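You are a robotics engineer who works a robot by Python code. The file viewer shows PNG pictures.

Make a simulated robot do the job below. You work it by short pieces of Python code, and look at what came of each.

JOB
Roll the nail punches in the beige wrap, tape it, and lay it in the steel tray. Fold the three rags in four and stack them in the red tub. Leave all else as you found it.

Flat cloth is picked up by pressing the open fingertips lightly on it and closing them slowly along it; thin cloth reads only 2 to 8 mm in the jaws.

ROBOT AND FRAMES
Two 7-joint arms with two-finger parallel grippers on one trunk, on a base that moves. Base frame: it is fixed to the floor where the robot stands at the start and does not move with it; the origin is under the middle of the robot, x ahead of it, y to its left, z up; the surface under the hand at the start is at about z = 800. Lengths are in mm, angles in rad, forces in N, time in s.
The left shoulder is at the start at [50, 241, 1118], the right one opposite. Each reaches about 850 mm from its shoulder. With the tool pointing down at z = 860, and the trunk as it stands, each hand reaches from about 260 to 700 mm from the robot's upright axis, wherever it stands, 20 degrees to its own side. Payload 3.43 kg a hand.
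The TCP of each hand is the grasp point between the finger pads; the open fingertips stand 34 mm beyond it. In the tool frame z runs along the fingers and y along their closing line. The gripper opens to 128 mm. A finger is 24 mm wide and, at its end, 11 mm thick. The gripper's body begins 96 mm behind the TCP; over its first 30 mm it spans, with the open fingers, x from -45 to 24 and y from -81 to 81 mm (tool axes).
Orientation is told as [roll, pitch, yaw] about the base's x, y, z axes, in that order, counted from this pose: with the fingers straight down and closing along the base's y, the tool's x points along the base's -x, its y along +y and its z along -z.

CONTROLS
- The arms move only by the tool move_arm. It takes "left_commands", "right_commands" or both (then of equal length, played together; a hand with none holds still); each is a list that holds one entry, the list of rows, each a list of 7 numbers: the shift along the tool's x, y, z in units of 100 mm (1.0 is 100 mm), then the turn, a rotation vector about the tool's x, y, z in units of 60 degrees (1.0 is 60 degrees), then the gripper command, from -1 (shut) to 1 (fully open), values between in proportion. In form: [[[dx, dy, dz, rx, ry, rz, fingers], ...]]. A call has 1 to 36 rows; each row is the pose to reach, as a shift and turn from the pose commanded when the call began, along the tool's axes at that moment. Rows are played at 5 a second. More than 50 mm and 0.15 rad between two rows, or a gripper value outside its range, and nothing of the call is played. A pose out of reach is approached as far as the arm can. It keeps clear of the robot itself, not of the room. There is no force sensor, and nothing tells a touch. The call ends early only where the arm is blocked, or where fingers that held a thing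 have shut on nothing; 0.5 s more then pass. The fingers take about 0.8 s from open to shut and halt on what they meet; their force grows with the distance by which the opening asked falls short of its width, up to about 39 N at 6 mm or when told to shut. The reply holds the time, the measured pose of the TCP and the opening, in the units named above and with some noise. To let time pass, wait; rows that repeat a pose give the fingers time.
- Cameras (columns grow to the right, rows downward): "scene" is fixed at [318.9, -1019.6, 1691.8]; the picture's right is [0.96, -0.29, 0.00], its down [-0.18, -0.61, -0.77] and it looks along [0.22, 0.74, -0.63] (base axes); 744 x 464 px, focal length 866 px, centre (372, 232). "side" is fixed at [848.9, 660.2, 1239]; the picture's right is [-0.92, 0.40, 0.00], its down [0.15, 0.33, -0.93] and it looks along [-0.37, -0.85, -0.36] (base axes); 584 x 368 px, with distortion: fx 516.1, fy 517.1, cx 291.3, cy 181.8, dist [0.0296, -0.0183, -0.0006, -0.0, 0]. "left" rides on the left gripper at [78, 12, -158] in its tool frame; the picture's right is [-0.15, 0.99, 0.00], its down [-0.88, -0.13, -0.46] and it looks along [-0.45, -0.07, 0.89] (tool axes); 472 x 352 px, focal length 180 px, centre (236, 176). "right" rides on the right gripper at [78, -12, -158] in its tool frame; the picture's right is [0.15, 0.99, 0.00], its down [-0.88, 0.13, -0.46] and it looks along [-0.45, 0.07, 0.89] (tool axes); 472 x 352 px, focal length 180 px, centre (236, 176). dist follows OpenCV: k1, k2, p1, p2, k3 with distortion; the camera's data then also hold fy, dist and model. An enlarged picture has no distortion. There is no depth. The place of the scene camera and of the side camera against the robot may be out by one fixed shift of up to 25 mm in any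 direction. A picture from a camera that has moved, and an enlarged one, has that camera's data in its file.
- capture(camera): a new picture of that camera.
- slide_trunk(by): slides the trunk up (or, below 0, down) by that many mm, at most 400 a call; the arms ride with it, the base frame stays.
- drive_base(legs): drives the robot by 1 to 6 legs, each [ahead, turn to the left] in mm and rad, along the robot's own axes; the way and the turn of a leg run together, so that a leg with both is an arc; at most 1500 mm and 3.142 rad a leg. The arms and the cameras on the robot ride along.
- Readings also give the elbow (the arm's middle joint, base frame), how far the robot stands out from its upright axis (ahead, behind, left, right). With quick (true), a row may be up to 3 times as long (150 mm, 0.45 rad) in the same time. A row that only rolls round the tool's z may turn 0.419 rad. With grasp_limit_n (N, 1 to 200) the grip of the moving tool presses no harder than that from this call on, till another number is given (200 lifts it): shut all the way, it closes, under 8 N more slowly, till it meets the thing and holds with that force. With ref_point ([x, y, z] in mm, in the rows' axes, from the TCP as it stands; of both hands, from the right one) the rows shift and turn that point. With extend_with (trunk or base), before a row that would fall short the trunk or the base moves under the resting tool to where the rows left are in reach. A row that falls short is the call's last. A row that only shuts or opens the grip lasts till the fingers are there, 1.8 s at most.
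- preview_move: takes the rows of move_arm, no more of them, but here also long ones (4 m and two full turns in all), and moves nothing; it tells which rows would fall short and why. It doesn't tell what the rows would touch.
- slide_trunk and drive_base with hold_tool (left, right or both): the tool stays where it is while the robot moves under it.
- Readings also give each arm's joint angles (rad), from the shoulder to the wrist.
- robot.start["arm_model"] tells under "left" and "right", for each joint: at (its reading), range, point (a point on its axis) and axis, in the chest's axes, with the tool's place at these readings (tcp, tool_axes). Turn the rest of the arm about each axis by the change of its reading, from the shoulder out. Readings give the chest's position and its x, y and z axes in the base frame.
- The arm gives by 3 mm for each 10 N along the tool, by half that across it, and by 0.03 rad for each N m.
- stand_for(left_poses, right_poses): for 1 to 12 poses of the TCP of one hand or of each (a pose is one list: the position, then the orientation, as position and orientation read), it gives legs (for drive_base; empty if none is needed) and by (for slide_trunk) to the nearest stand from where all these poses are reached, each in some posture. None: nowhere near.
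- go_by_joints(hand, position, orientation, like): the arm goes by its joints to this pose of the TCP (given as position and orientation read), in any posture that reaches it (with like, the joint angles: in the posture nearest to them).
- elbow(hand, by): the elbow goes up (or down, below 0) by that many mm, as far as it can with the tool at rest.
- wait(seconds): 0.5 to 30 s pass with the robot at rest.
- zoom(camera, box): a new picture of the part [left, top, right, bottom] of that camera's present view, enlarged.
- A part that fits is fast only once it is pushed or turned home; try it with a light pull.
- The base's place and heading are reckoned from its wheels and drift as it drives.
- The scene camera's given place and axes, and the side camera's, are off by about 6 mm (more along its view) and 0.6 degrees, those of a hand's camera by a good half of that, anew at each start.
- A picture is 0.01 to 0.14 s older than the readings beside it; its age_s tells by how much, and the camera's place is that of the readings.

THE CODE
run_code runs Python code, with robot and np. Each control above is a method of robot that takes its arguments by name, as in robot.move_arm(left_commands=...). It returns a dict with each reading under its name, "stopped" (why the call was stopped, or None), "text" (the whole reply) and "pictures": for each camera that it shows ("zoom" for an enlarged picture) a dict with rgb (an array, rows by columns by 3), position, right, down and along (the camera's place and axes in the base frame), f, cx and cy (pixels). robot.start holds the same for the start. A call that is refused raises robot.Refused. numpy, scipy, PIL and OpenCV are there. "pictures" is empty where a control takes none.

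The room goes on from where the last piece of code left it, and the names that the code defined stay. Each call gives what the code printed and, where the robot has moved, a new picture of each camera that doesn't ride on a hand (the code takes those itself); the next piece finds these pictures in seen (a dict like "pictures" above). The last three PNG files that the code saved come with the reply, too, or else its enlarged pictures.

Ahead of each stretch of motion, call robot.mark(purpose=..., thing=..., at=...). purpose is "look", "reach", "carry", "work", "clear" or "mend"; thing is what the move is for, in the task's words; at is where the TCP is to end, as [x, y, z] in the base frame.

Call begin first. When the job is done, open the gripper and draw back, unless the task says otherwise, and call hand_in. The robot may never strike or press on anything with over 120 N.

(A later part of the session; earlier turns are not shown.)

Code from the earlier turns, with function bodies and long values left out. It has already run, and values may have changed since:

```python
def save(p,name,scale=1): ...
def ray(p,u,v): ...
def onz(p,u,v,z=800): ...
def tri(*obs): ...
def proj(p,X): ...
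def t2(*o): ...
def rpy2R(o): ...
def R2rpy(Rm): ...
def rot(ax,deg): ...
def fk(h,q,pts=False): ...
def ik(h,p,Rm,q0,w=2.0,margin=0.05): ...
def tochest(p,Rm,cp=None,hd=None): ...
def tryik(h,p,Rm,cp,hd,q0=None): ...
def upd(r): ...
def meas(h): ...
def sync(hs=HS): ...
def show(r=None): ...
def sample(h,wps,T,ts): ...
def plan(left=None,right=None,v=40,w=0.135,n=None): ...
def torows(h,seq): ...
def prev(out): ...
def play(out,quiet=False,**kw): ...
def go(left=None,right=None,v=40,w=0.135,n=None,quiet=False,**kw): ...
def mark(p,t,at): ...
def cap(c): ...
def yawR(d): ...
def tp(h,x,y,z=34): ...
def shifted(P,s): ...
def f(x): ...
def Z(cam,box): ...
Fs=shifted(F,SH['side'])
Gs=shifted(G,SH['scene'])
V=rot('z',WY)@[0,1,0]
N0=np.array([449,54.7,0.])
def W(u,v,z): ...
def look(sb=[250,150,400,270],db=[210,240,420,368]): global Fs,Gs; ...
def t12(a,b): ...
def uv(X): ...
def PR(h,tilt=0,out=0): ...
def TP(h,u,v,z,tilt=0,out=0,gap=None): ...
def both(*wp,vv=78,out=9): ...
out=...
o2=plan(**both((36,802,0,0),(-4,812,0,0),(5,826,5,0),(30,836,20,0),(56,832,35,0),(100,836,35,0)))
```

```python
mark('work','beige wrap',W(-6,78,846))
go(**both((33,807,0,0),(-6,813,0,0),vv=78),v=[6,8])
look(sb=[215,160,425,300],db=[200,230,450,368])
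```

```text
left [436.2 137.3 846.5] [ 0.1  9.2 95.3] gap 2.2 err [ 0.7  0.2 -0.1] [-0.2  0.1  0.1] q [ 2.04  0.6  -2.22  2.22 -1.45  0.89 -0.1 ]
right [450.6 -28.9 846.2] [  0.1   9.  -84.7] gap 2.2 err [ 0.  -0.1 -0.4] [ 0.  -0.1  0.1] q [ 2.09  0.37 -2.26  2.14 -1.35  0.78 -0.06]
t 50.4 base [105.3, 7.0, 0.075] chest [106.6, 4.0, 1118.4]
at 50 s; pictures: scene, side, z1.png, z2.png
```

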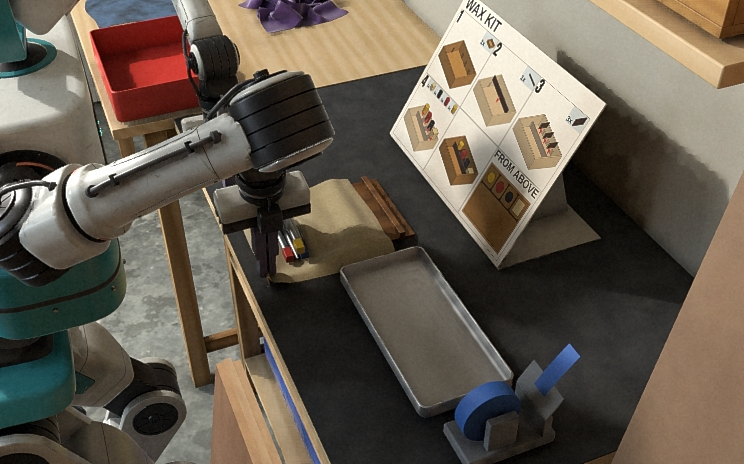

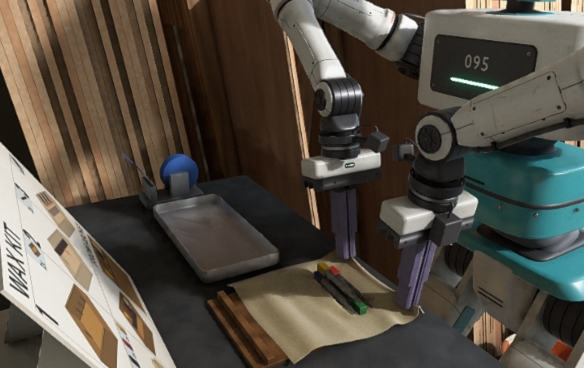

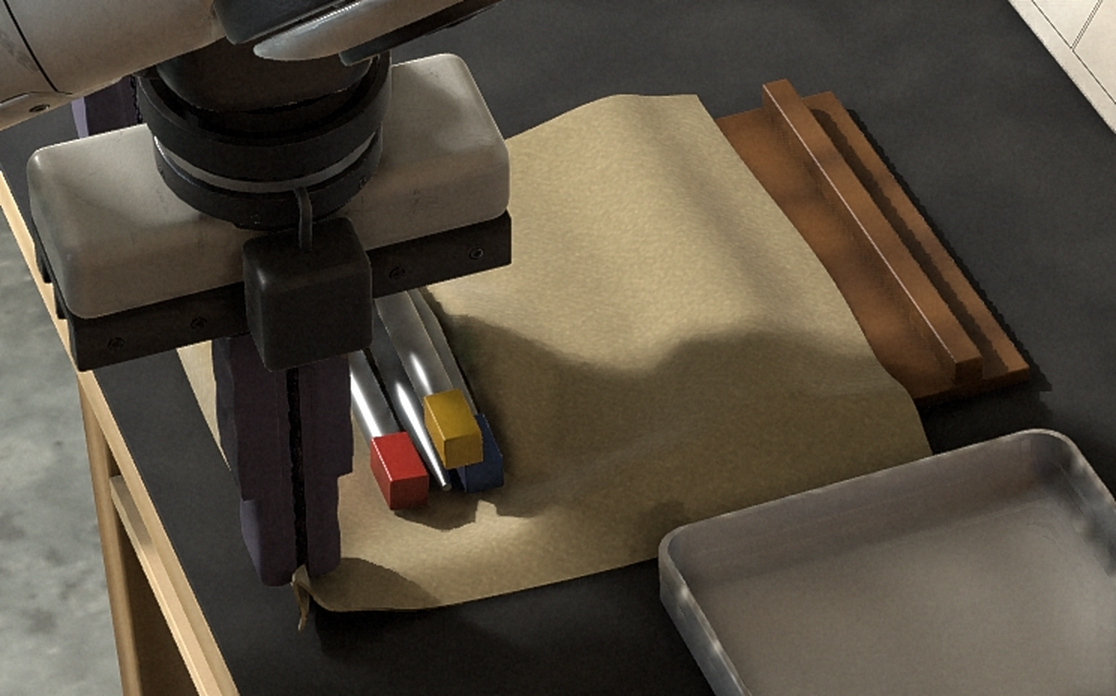

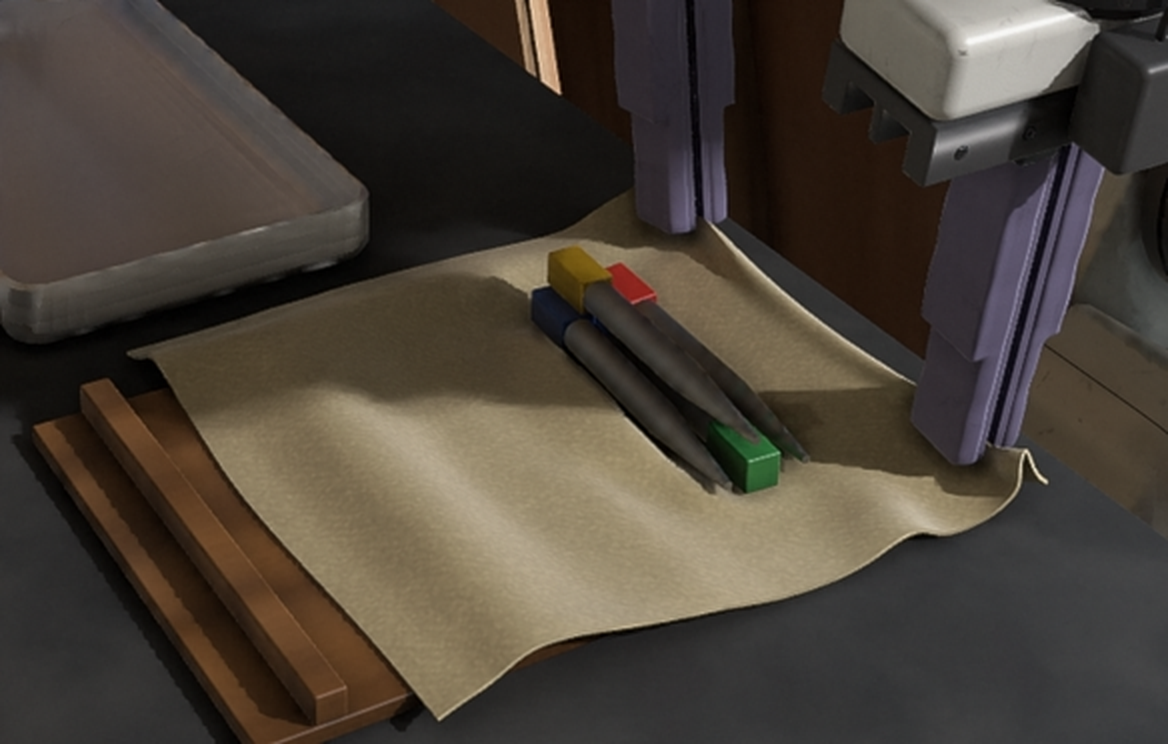

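```python
def t12(a,b): return tri((Gs,a[0]/1.5,a[1]/1.5),(Fs,b[0]/2,b[1]/2))
for nm,a,b in [('yhead far',(481,430),(549,252)),('yhead near',(446,438),(580,247)),('bhead far',(503,455),(532,291)),('rhead near',(390,479),(622,263)),('rail',(980,358),(81,384))]:
    X,e=t12(a,b);print(nm,X,e,uv(X))
mark('work','beige wrap',W(60,80,860))
go(**both((2,824,2,0),(16,833,7,0),(34,836,14,0),(52,835,22,0),vv=80),v=9)
look(sb=[235,160,425,300],db=[230,230,440,360])
```

```text
yhead far [5.170e+02 1.000e-01 8.255e+02] [0.5, 0.5] [ 62.8 -60.5 825.5]
yhead near [5.053e+02 4.000e-01 8.249e+02] [0.8, 0.8] [ 51.1 -59.2 824.9]
bhead far [523.9   1.4 812.3] [0.4, 0.4] [ 69.8 -59.9 812.3]
rhead near [486.8  -1.1 813.4] [0.1, 0.1] [ 32.6 -59.  813.4]
rail [ 6.844e+02 -3.000e-01  8.157e+02] [0.3, 0.3] [229.4 -76.1 815.7]
left [505.5 144.8 865.4] [22.3  8.7 98.8] gap 2.2 err [-0.1 -0.7 -0.7] [-0.4 -0.   0.2] q [ 1.84  0.5  -2.07  1.59 -0.9   1.3  -0.68]
right [521.1 -23.7 866.3] [-22.5   8.3 -88.1] gap 2.2 err [0.1 0.7 0.2] [-0.   0.3  0.1] q [ 1.83  0.34 -2.07  1.49 -0.84  1.29 -0.66]
t 53.1 base [105.3, 7.0, 0.075] chest [106.4, 4.2, 1118.0]
at 53 s; pictures: scene, side, z1.png, z2.png
```

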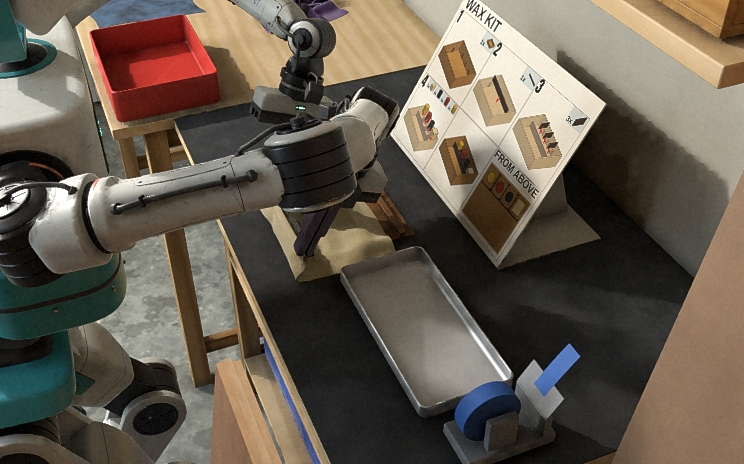

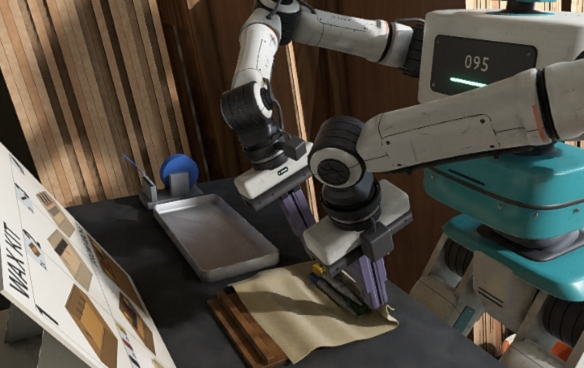

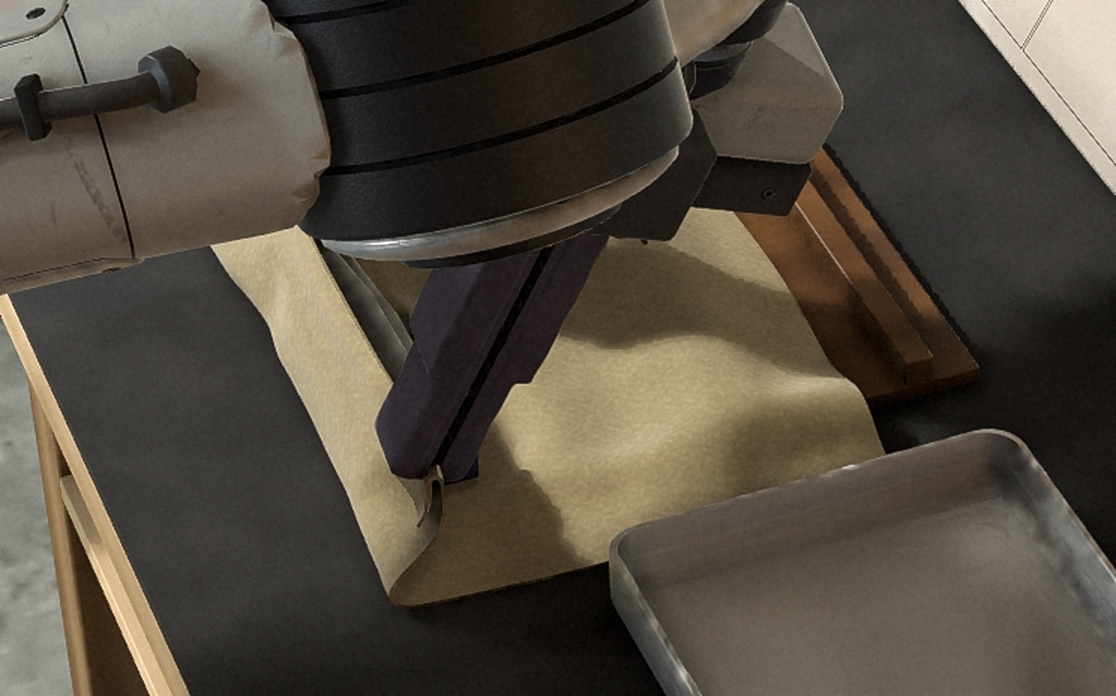

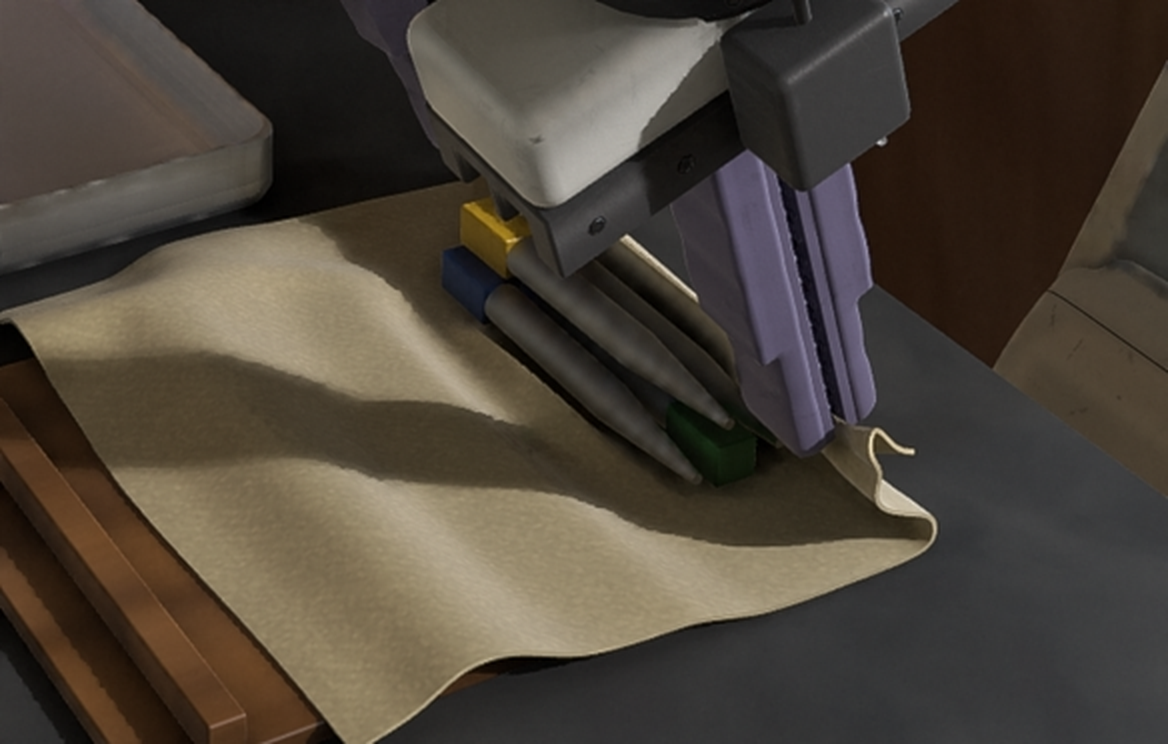

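```python
def hands(box=[110,0,360,220],s=1.6):
    global HL,HR
    HL=Z('left',box);HR=Z('right',box);save(np.hstack([HL['rgb'],HR['rgb']]),'z3.png',s)
hands()
print(uv(onz(Fs,443/2,252/2,812.3)),uv(onz(Fs,461/2,205/2,825.5)),uv(onz(Fs,697/2,479/2,806)),uv(onz(Fs,729/2,423/2,819)))
```

```text
[ 77.9 -58.9 812.3] [ 71.3 -60.  825.5] [ 72.2  60.1 806. ] [ 61.9  58.9 819. ]
at 53 s; pictures: z3.png
```

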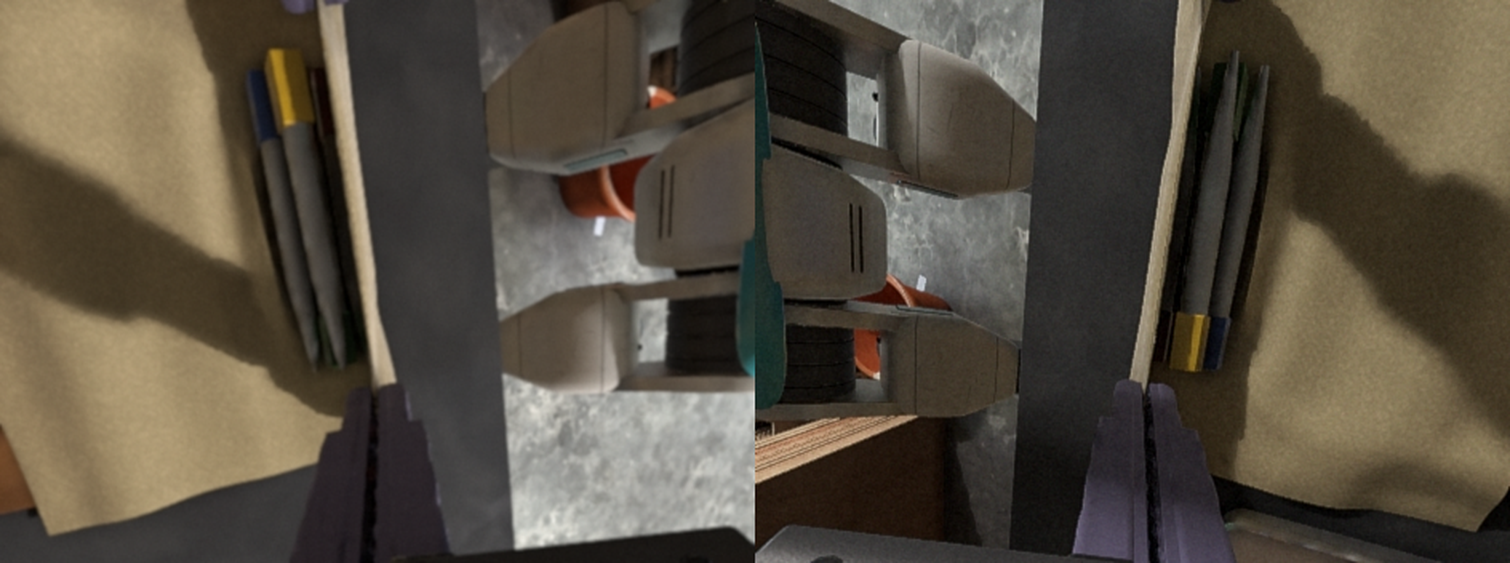

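```python
mark('work','beige wrap',W(105,80,855))
o=plan(**both((70,834,30,0),(86,829,38,0),vv=81),v=8);prev(o);play(o)
look(sb=[255,170,425,300],db=[230,230,440,360]);hands()
```

```text
6 rows: every row is in reach
left [547.6 149.4 855.7] [ 38.3   7.5 100.9] gap 2.2 err [ 0.2 -0.9  0.2] [-0.4 -0.1  0.1] q [ 1.64  0.27 -2.04  0.98 -0.73  1.68 -0.92]
right [562.8 -20.  855.9] [-38.5   7.2 -90.3] gap 2.2 err [-0.3  1.6  0.4] [0.1 0.2 0.1] q [ 1.62  0.11 -2.04  0.85 -0.7   1.71 -0.91]
t 54.7 base [105.3, 7.0, 0.075] chest [106.2, 4.0, 1118.0]
at 55 s; pictures: scene, side, z1.png, z2.png, z3.png
```

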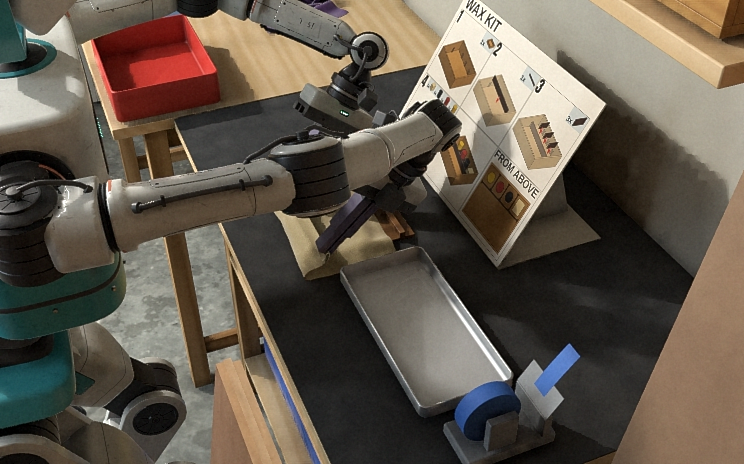

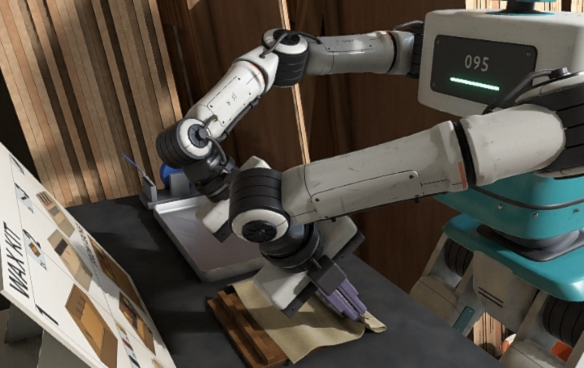

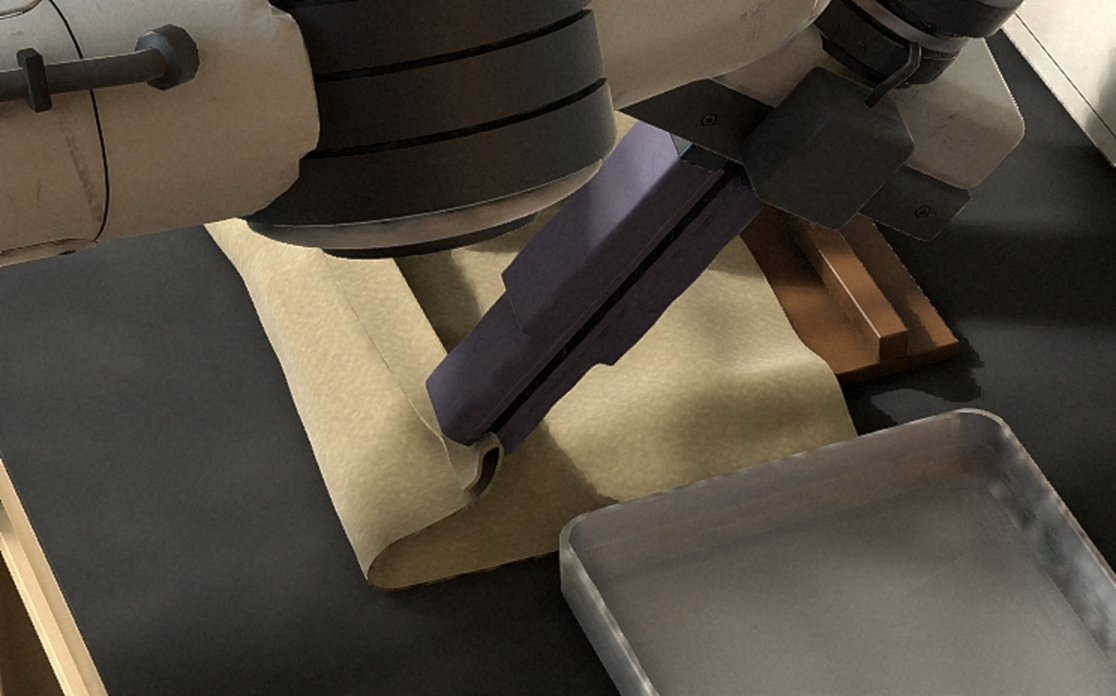

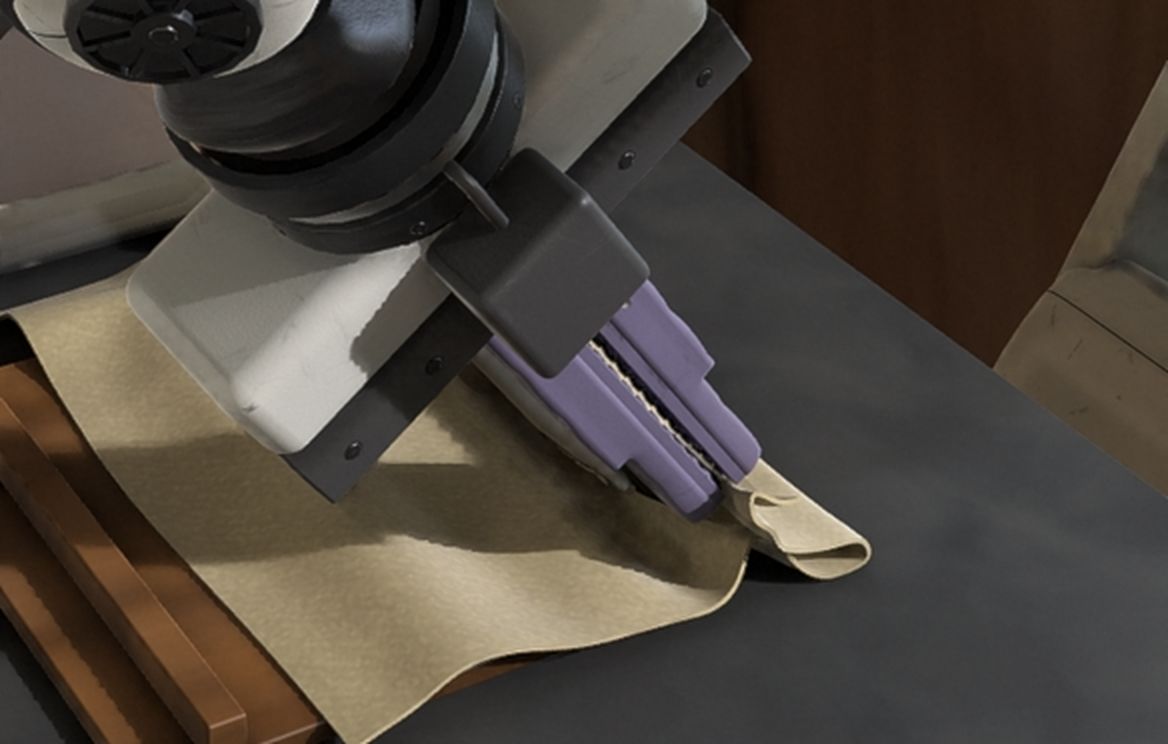

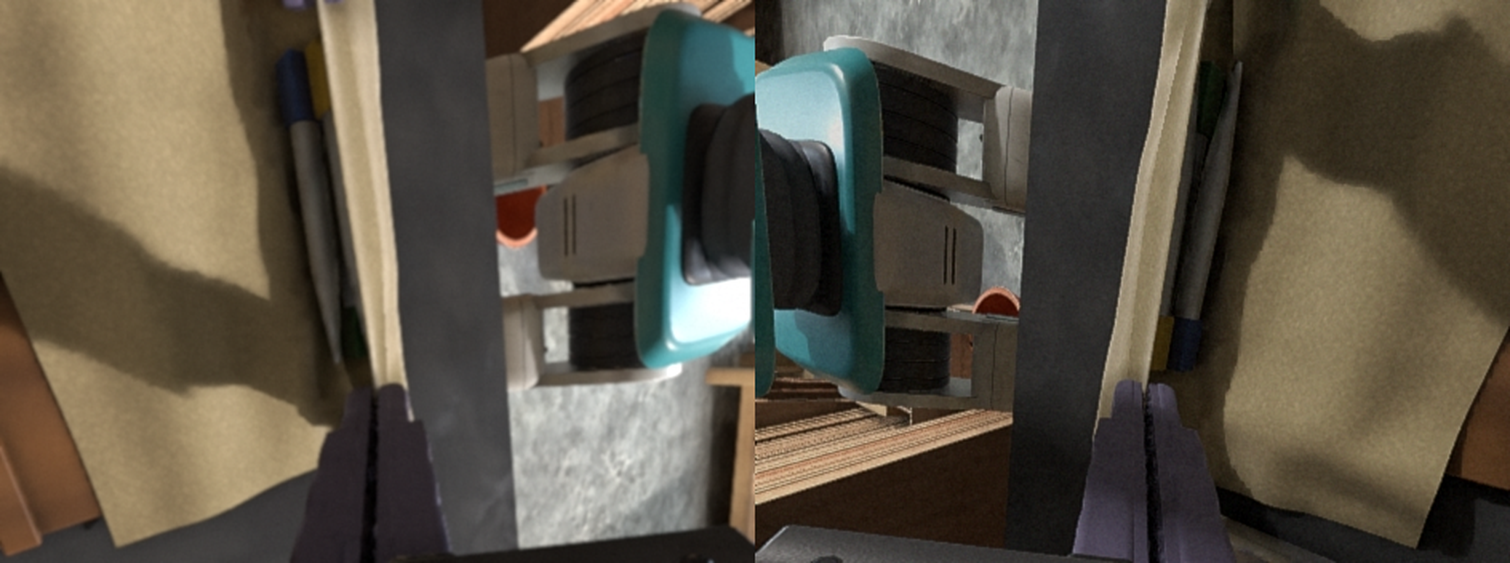

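```python
def th(a,b,s=1.6,w=472): return tri((HL,a[0]/s,a[1]/s),(HR,b[0]/s-w,b[1]/s))
for nm,a,b in [('btip',(338,361),(1240,63)),('bneck',(300,122),(1190,322)),('yneck',(320,113),(1165,318)),('gneck',(348,310),(1205,108))]:
    X,e=th(a,b);print(nm,X,e,uv(X))
hands([170,10,280,170],2)
```

```text
btip [539.7 119.3 814. ] [1.8, 1.8] [ 96.2  56.1 814. ]
bneck [543.9  24.5 808.8] [1.9, 1.9] [ 91.8 -38.7 808.8]
yneck [538.7  24.1 819. ] [0.4, 0.4] [ 86.6 -38.6 819. ]
gneck [541.8  98.5 831.2] [0.8, 0.8] [ 96.4  35.2 831.2]
at 57 s; pictures: z3.png
```

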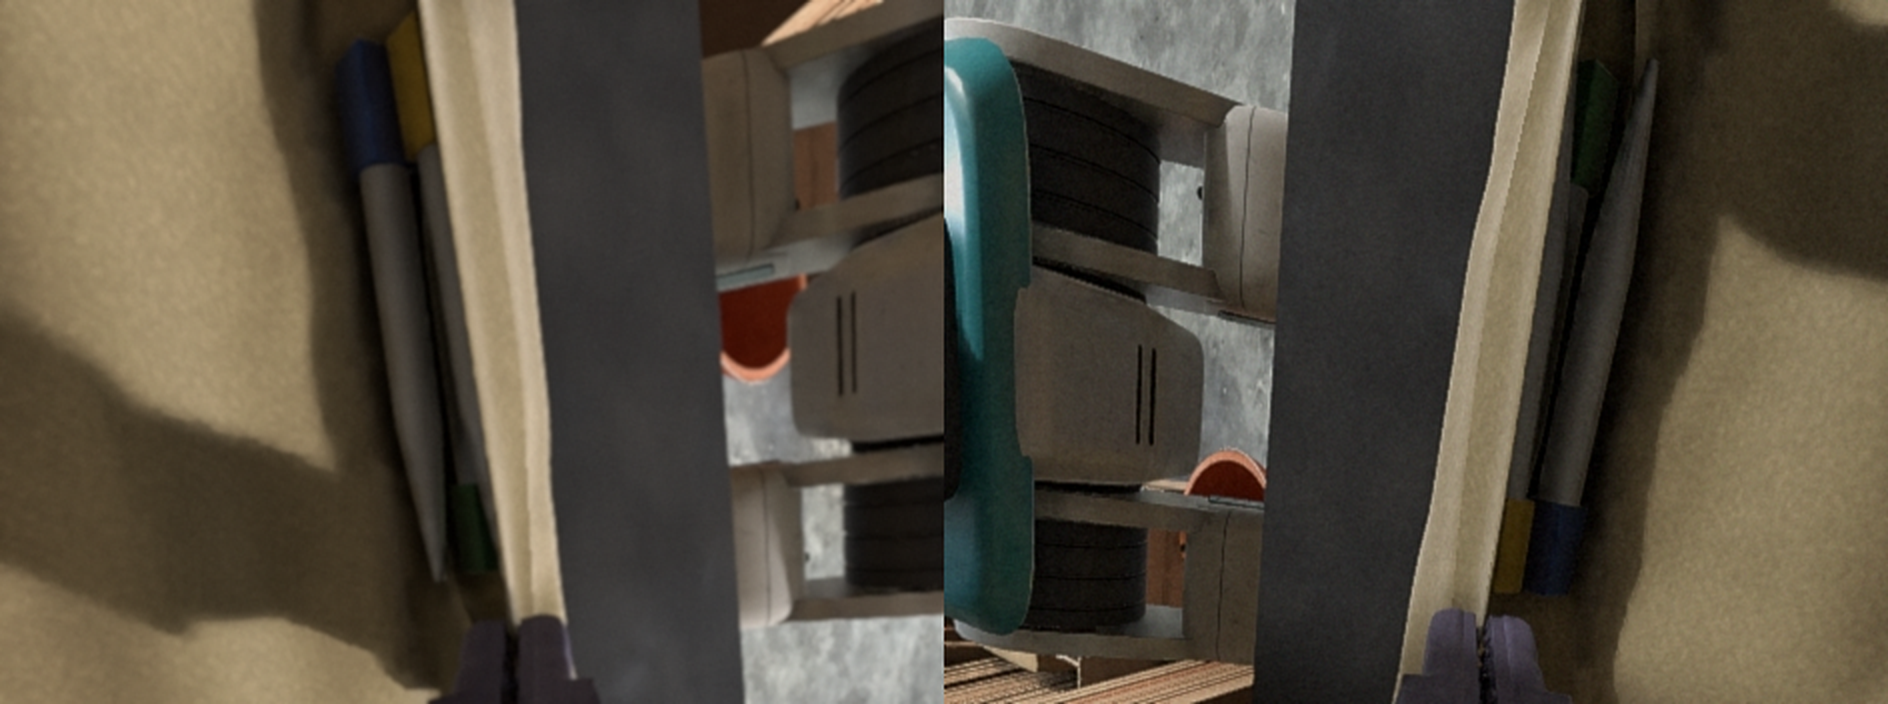

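```python
mark('clear','beige wrap',W(140,85,890))
go(**both((91,826,40,14),(95,824,40,22),(112,828,40,24),(125,850,32,24),(115,880,15,24),vv=80),v=[8,8,12,20,25])
look(sb=[255,170,425,300],db=[230,230,440,360]);hands()
```

```text
left [565.3 151.5 911.7] [15.   8.4 97.7] gap 23.4 err [ 0.9  0.6 -0.7] [ 0.3 -0.1  0.2] q [ 1.93  0.44 -2.06  1.43 -0.89  1.36 -0.74]
right [580.5 -19.2 912.7] [-15.    8.7 -87.1] gap 22.7 err [ 0.6 -0.1  0.3] [ 0.  -0.2  0. ] q [ 1.93  0.29 -2.08  1.34 -0.82  1.34 -0.74]
t 58.9 base [105.3, 7.0, 0.075] chest [106.7, 4.0, 1117.4]
at 59 s; pictures: scene, side, z1.png, z2.png, z3.png
```

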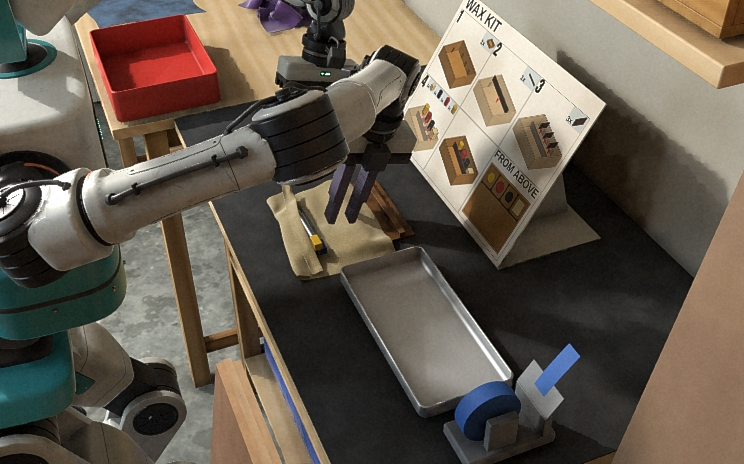

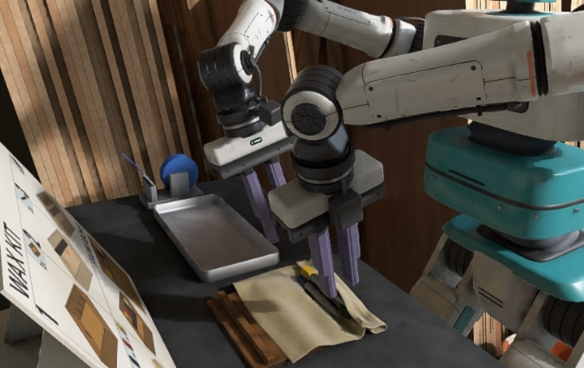

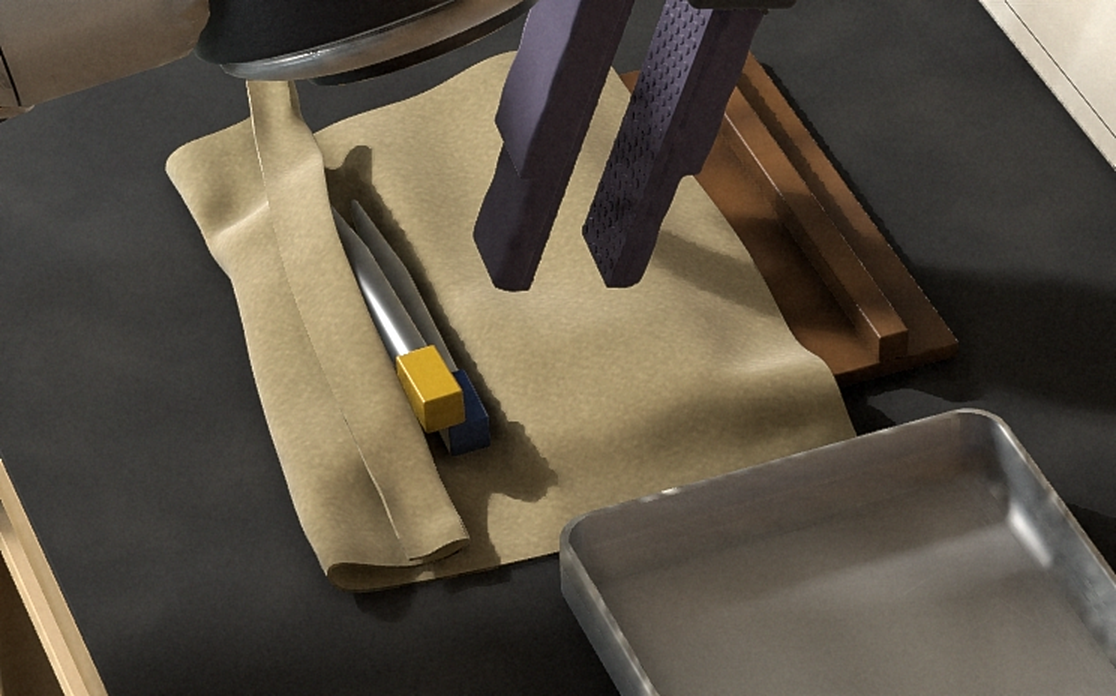

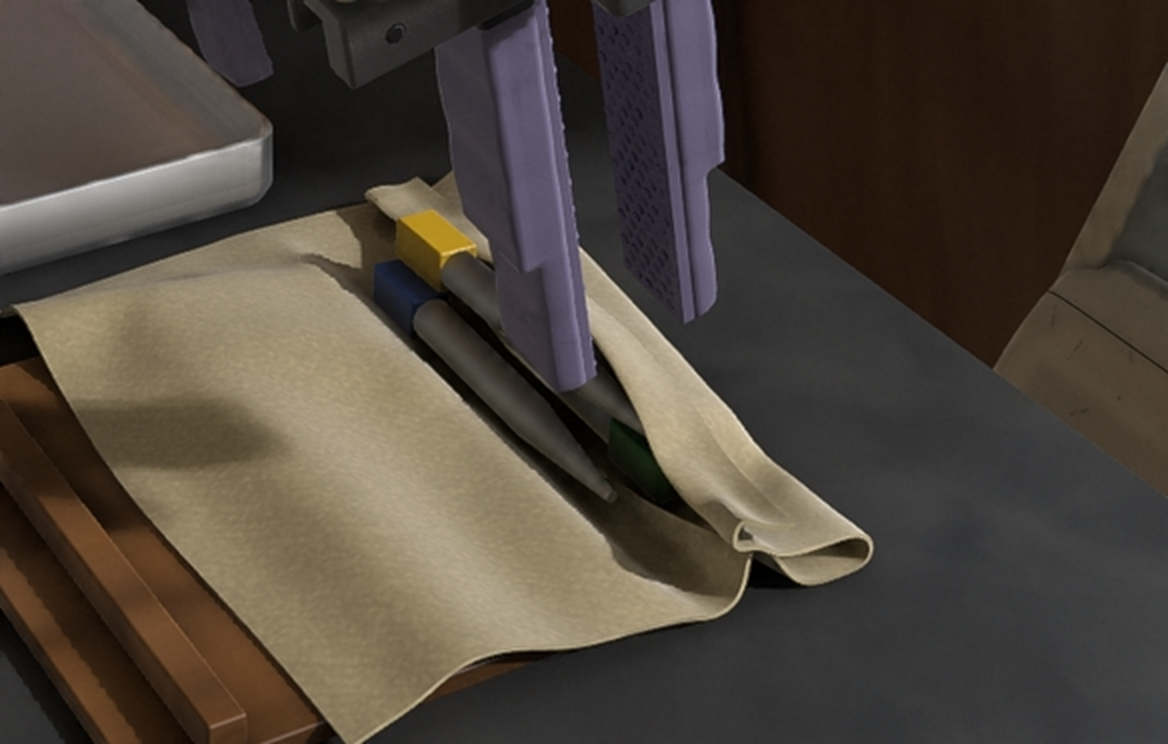

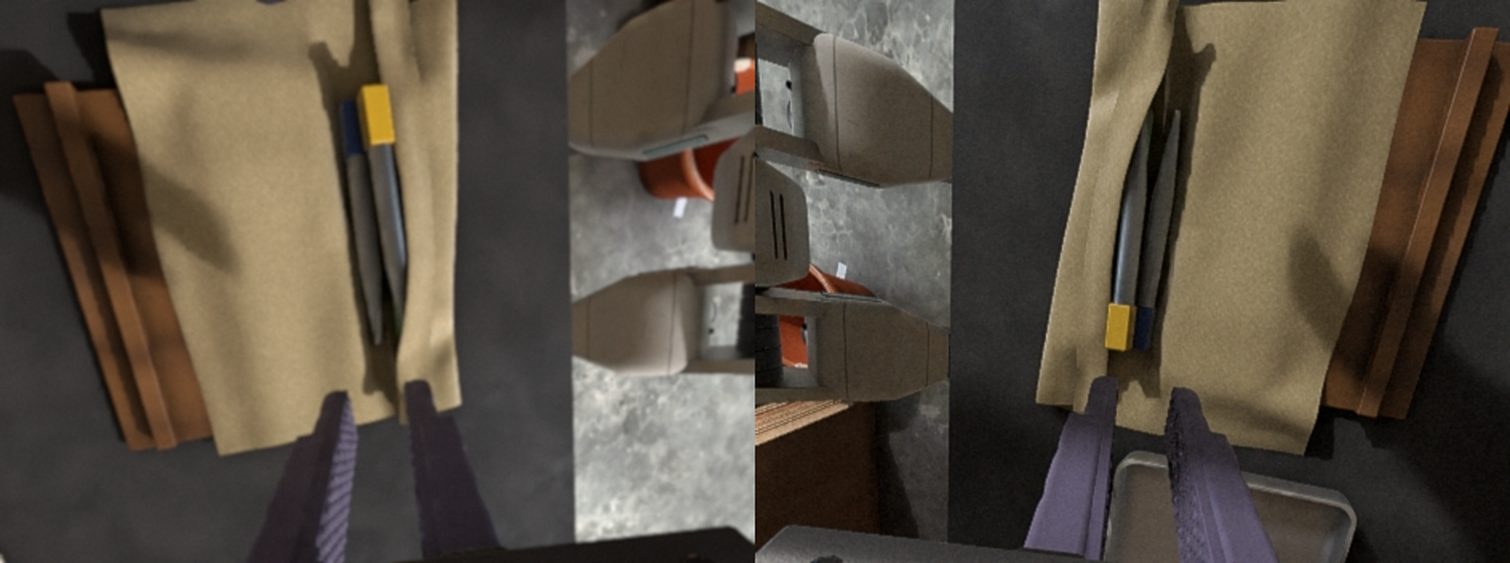

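```python
Gs=Z('scene',[255,180,350,285]);Fs=Z('side',[285,250,395,345]);save(Gs,'z1.png',1.5);save(Fs,'z2.png',2)
hands([190,-10,290,150],2)
```

```text
Traceback (most recent call last):
  File "code31", line 3, in <module>
    hands([190,-10,290,150],2)
    ~~~~~^^^^^^^^^^^^^^^^^^^^^
  File "code27", line 4, in hands
    HL=Z('left',box);HR=Z('right',box);save(np.hstack([HL['rgb'],HR['rgb']]),'z3.png',s)
  File "code14", line 19, in Z
    P=robot.zoom(camera=cam,box=list(box))['pictures']['zoom']
      ~~~~~~~~~~^^^^^^^^^^^^^^^^^^^^^^^^^^
Refused: -10 is not a number from 0 to 352
at 59 s; pictures: z1.png, z2.png
```

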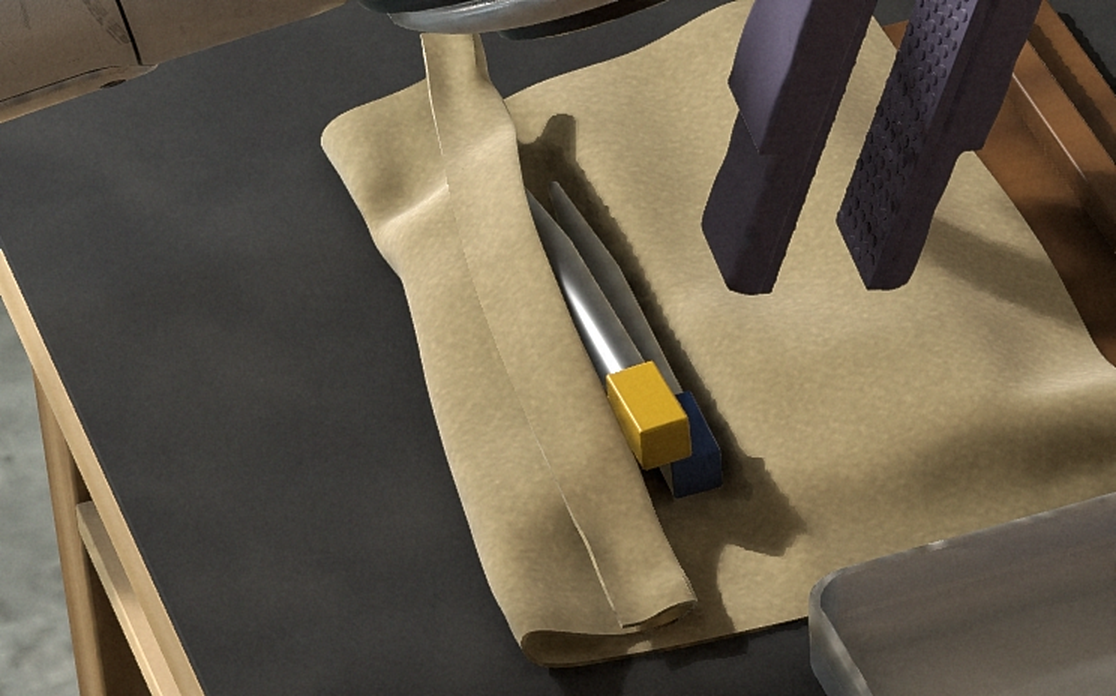

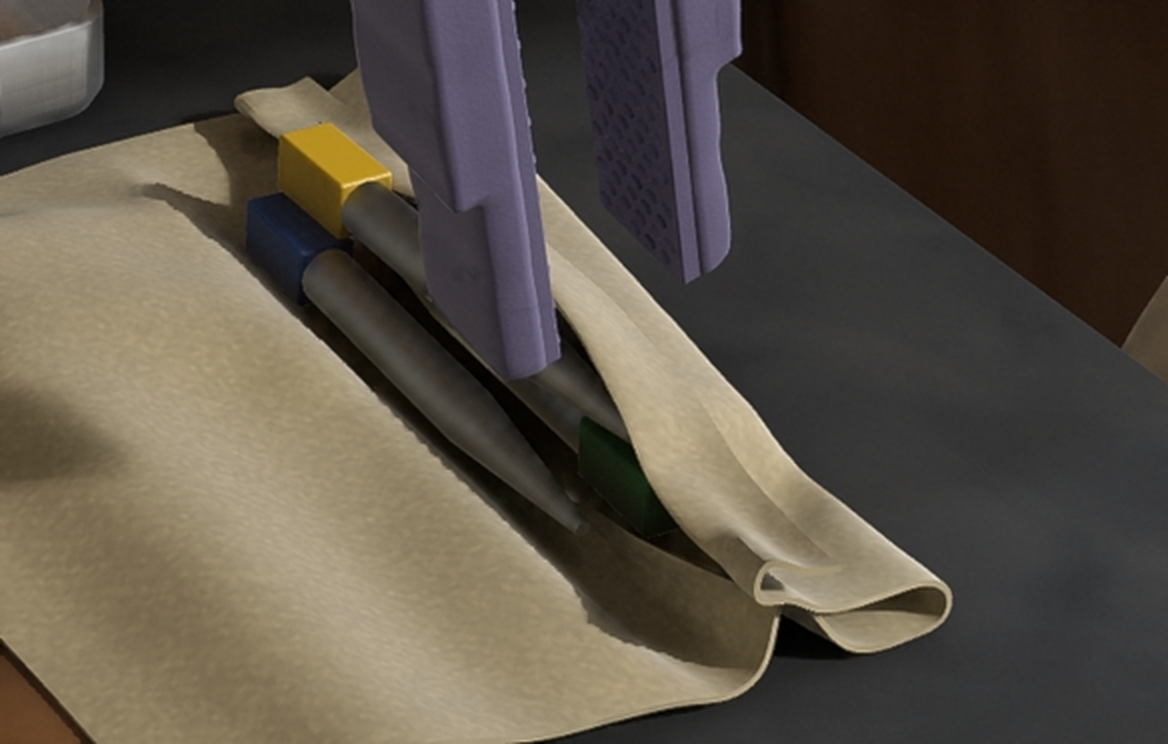

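```python
for nm,a,b in [('yhead far',(688,421),(279,139)),('yhead near',(640,432),(329,123)),('bhead far',(721,449),(247,201)),('btip',(554,184),(581,525)),('hemR edge',(622,626),(309,78)),('hemR fold',(696,602),(236,100)),('bightL',(322,137),(951,598))]:
    X,e=t12(a,b);print(nm,X,e,uv(X))
hands([170,0,310,170],2)
for nm,(a,b),v0 in [('hemL edge',(839,569),108),('hemL fold',(756,585),108),('pleat top',(779,610),108),('pleat foot',(745,695),108),('pleat foot2',(845,650),108)]:
    o,d=ray(Fs,a/2,b/2);s=(v0-(o-N0)@V)/(d@V);print(nm,uv(o+s*d))
```

```text
yhead far [5.458e+02 4.000e-01 8.244e+02] [0.2, 0.2] [ 91.5 -62.8 824.4]
yhead near [ 5.338e+02 -7.000e-01  8.247e+02] [0.1, 0.1] [ 79.4 -62.9 824.7]
bhead far [553.7   1.8 812.5] [0.4, 0.4] [ 99.5 -62.2 812.5]
btip [540.5 120.5 808.1] [0.1, 0.1] [ 97.1  57.2 808.1]
hemR edge [516.9 -47.  807.1] [0.5, 0.5] [  58.4 -107.4  807.1]
hemR fold [535.6 -44.3 807.4] [0.5, 0.5] [  77.3 -106.4  807.4]
bightL [488.3 161.6 804.7] [0.2, 0.2] [ 48.8 102.9 804.7]
hemL edge [ 79.  108.  824.9]
hemL fold [ 96.6 108.  827.9]
pleat top [ 91.4 108.  820.9]
pleat foot [ 97.6 108.  805.7]
pleat foot2 [ 76.5 108.  807.2]
at 59 s; pictures: z3.png
```

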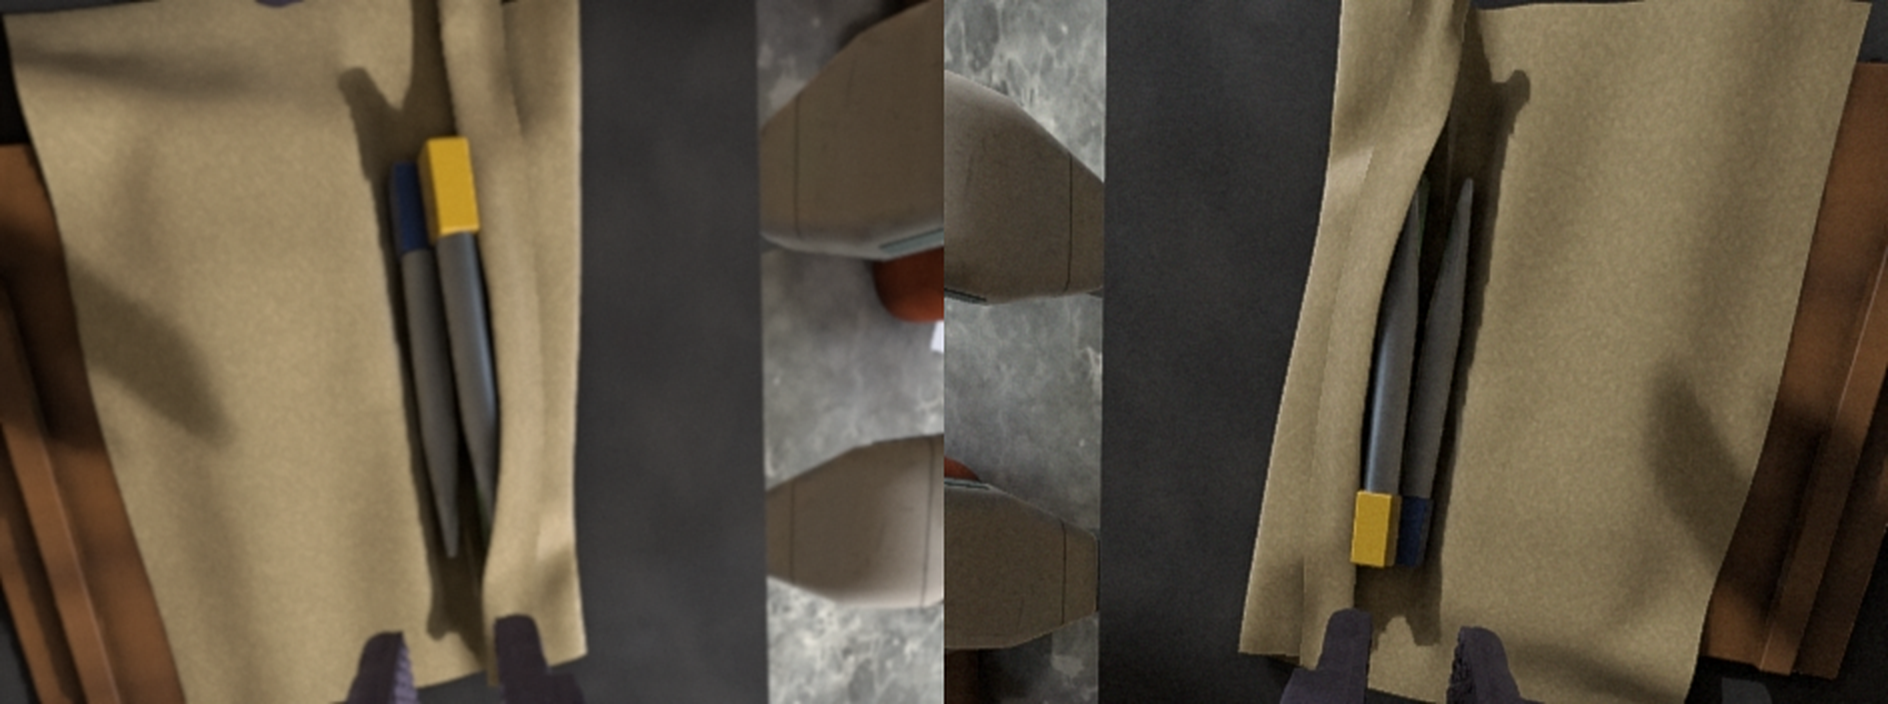

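```python
HL=Z('left',[215,90,300,154]);HR=Z('right',[215,0,300,64]);save(np.hstack([HL['rgb'],HR['rgb']]),'z3.png',2)
Fs=Z('side',[320,290,400,345]);save(Fs,'z2.png',2)
```

```text
at 59 s; pictures: z3.png, z2.png
```

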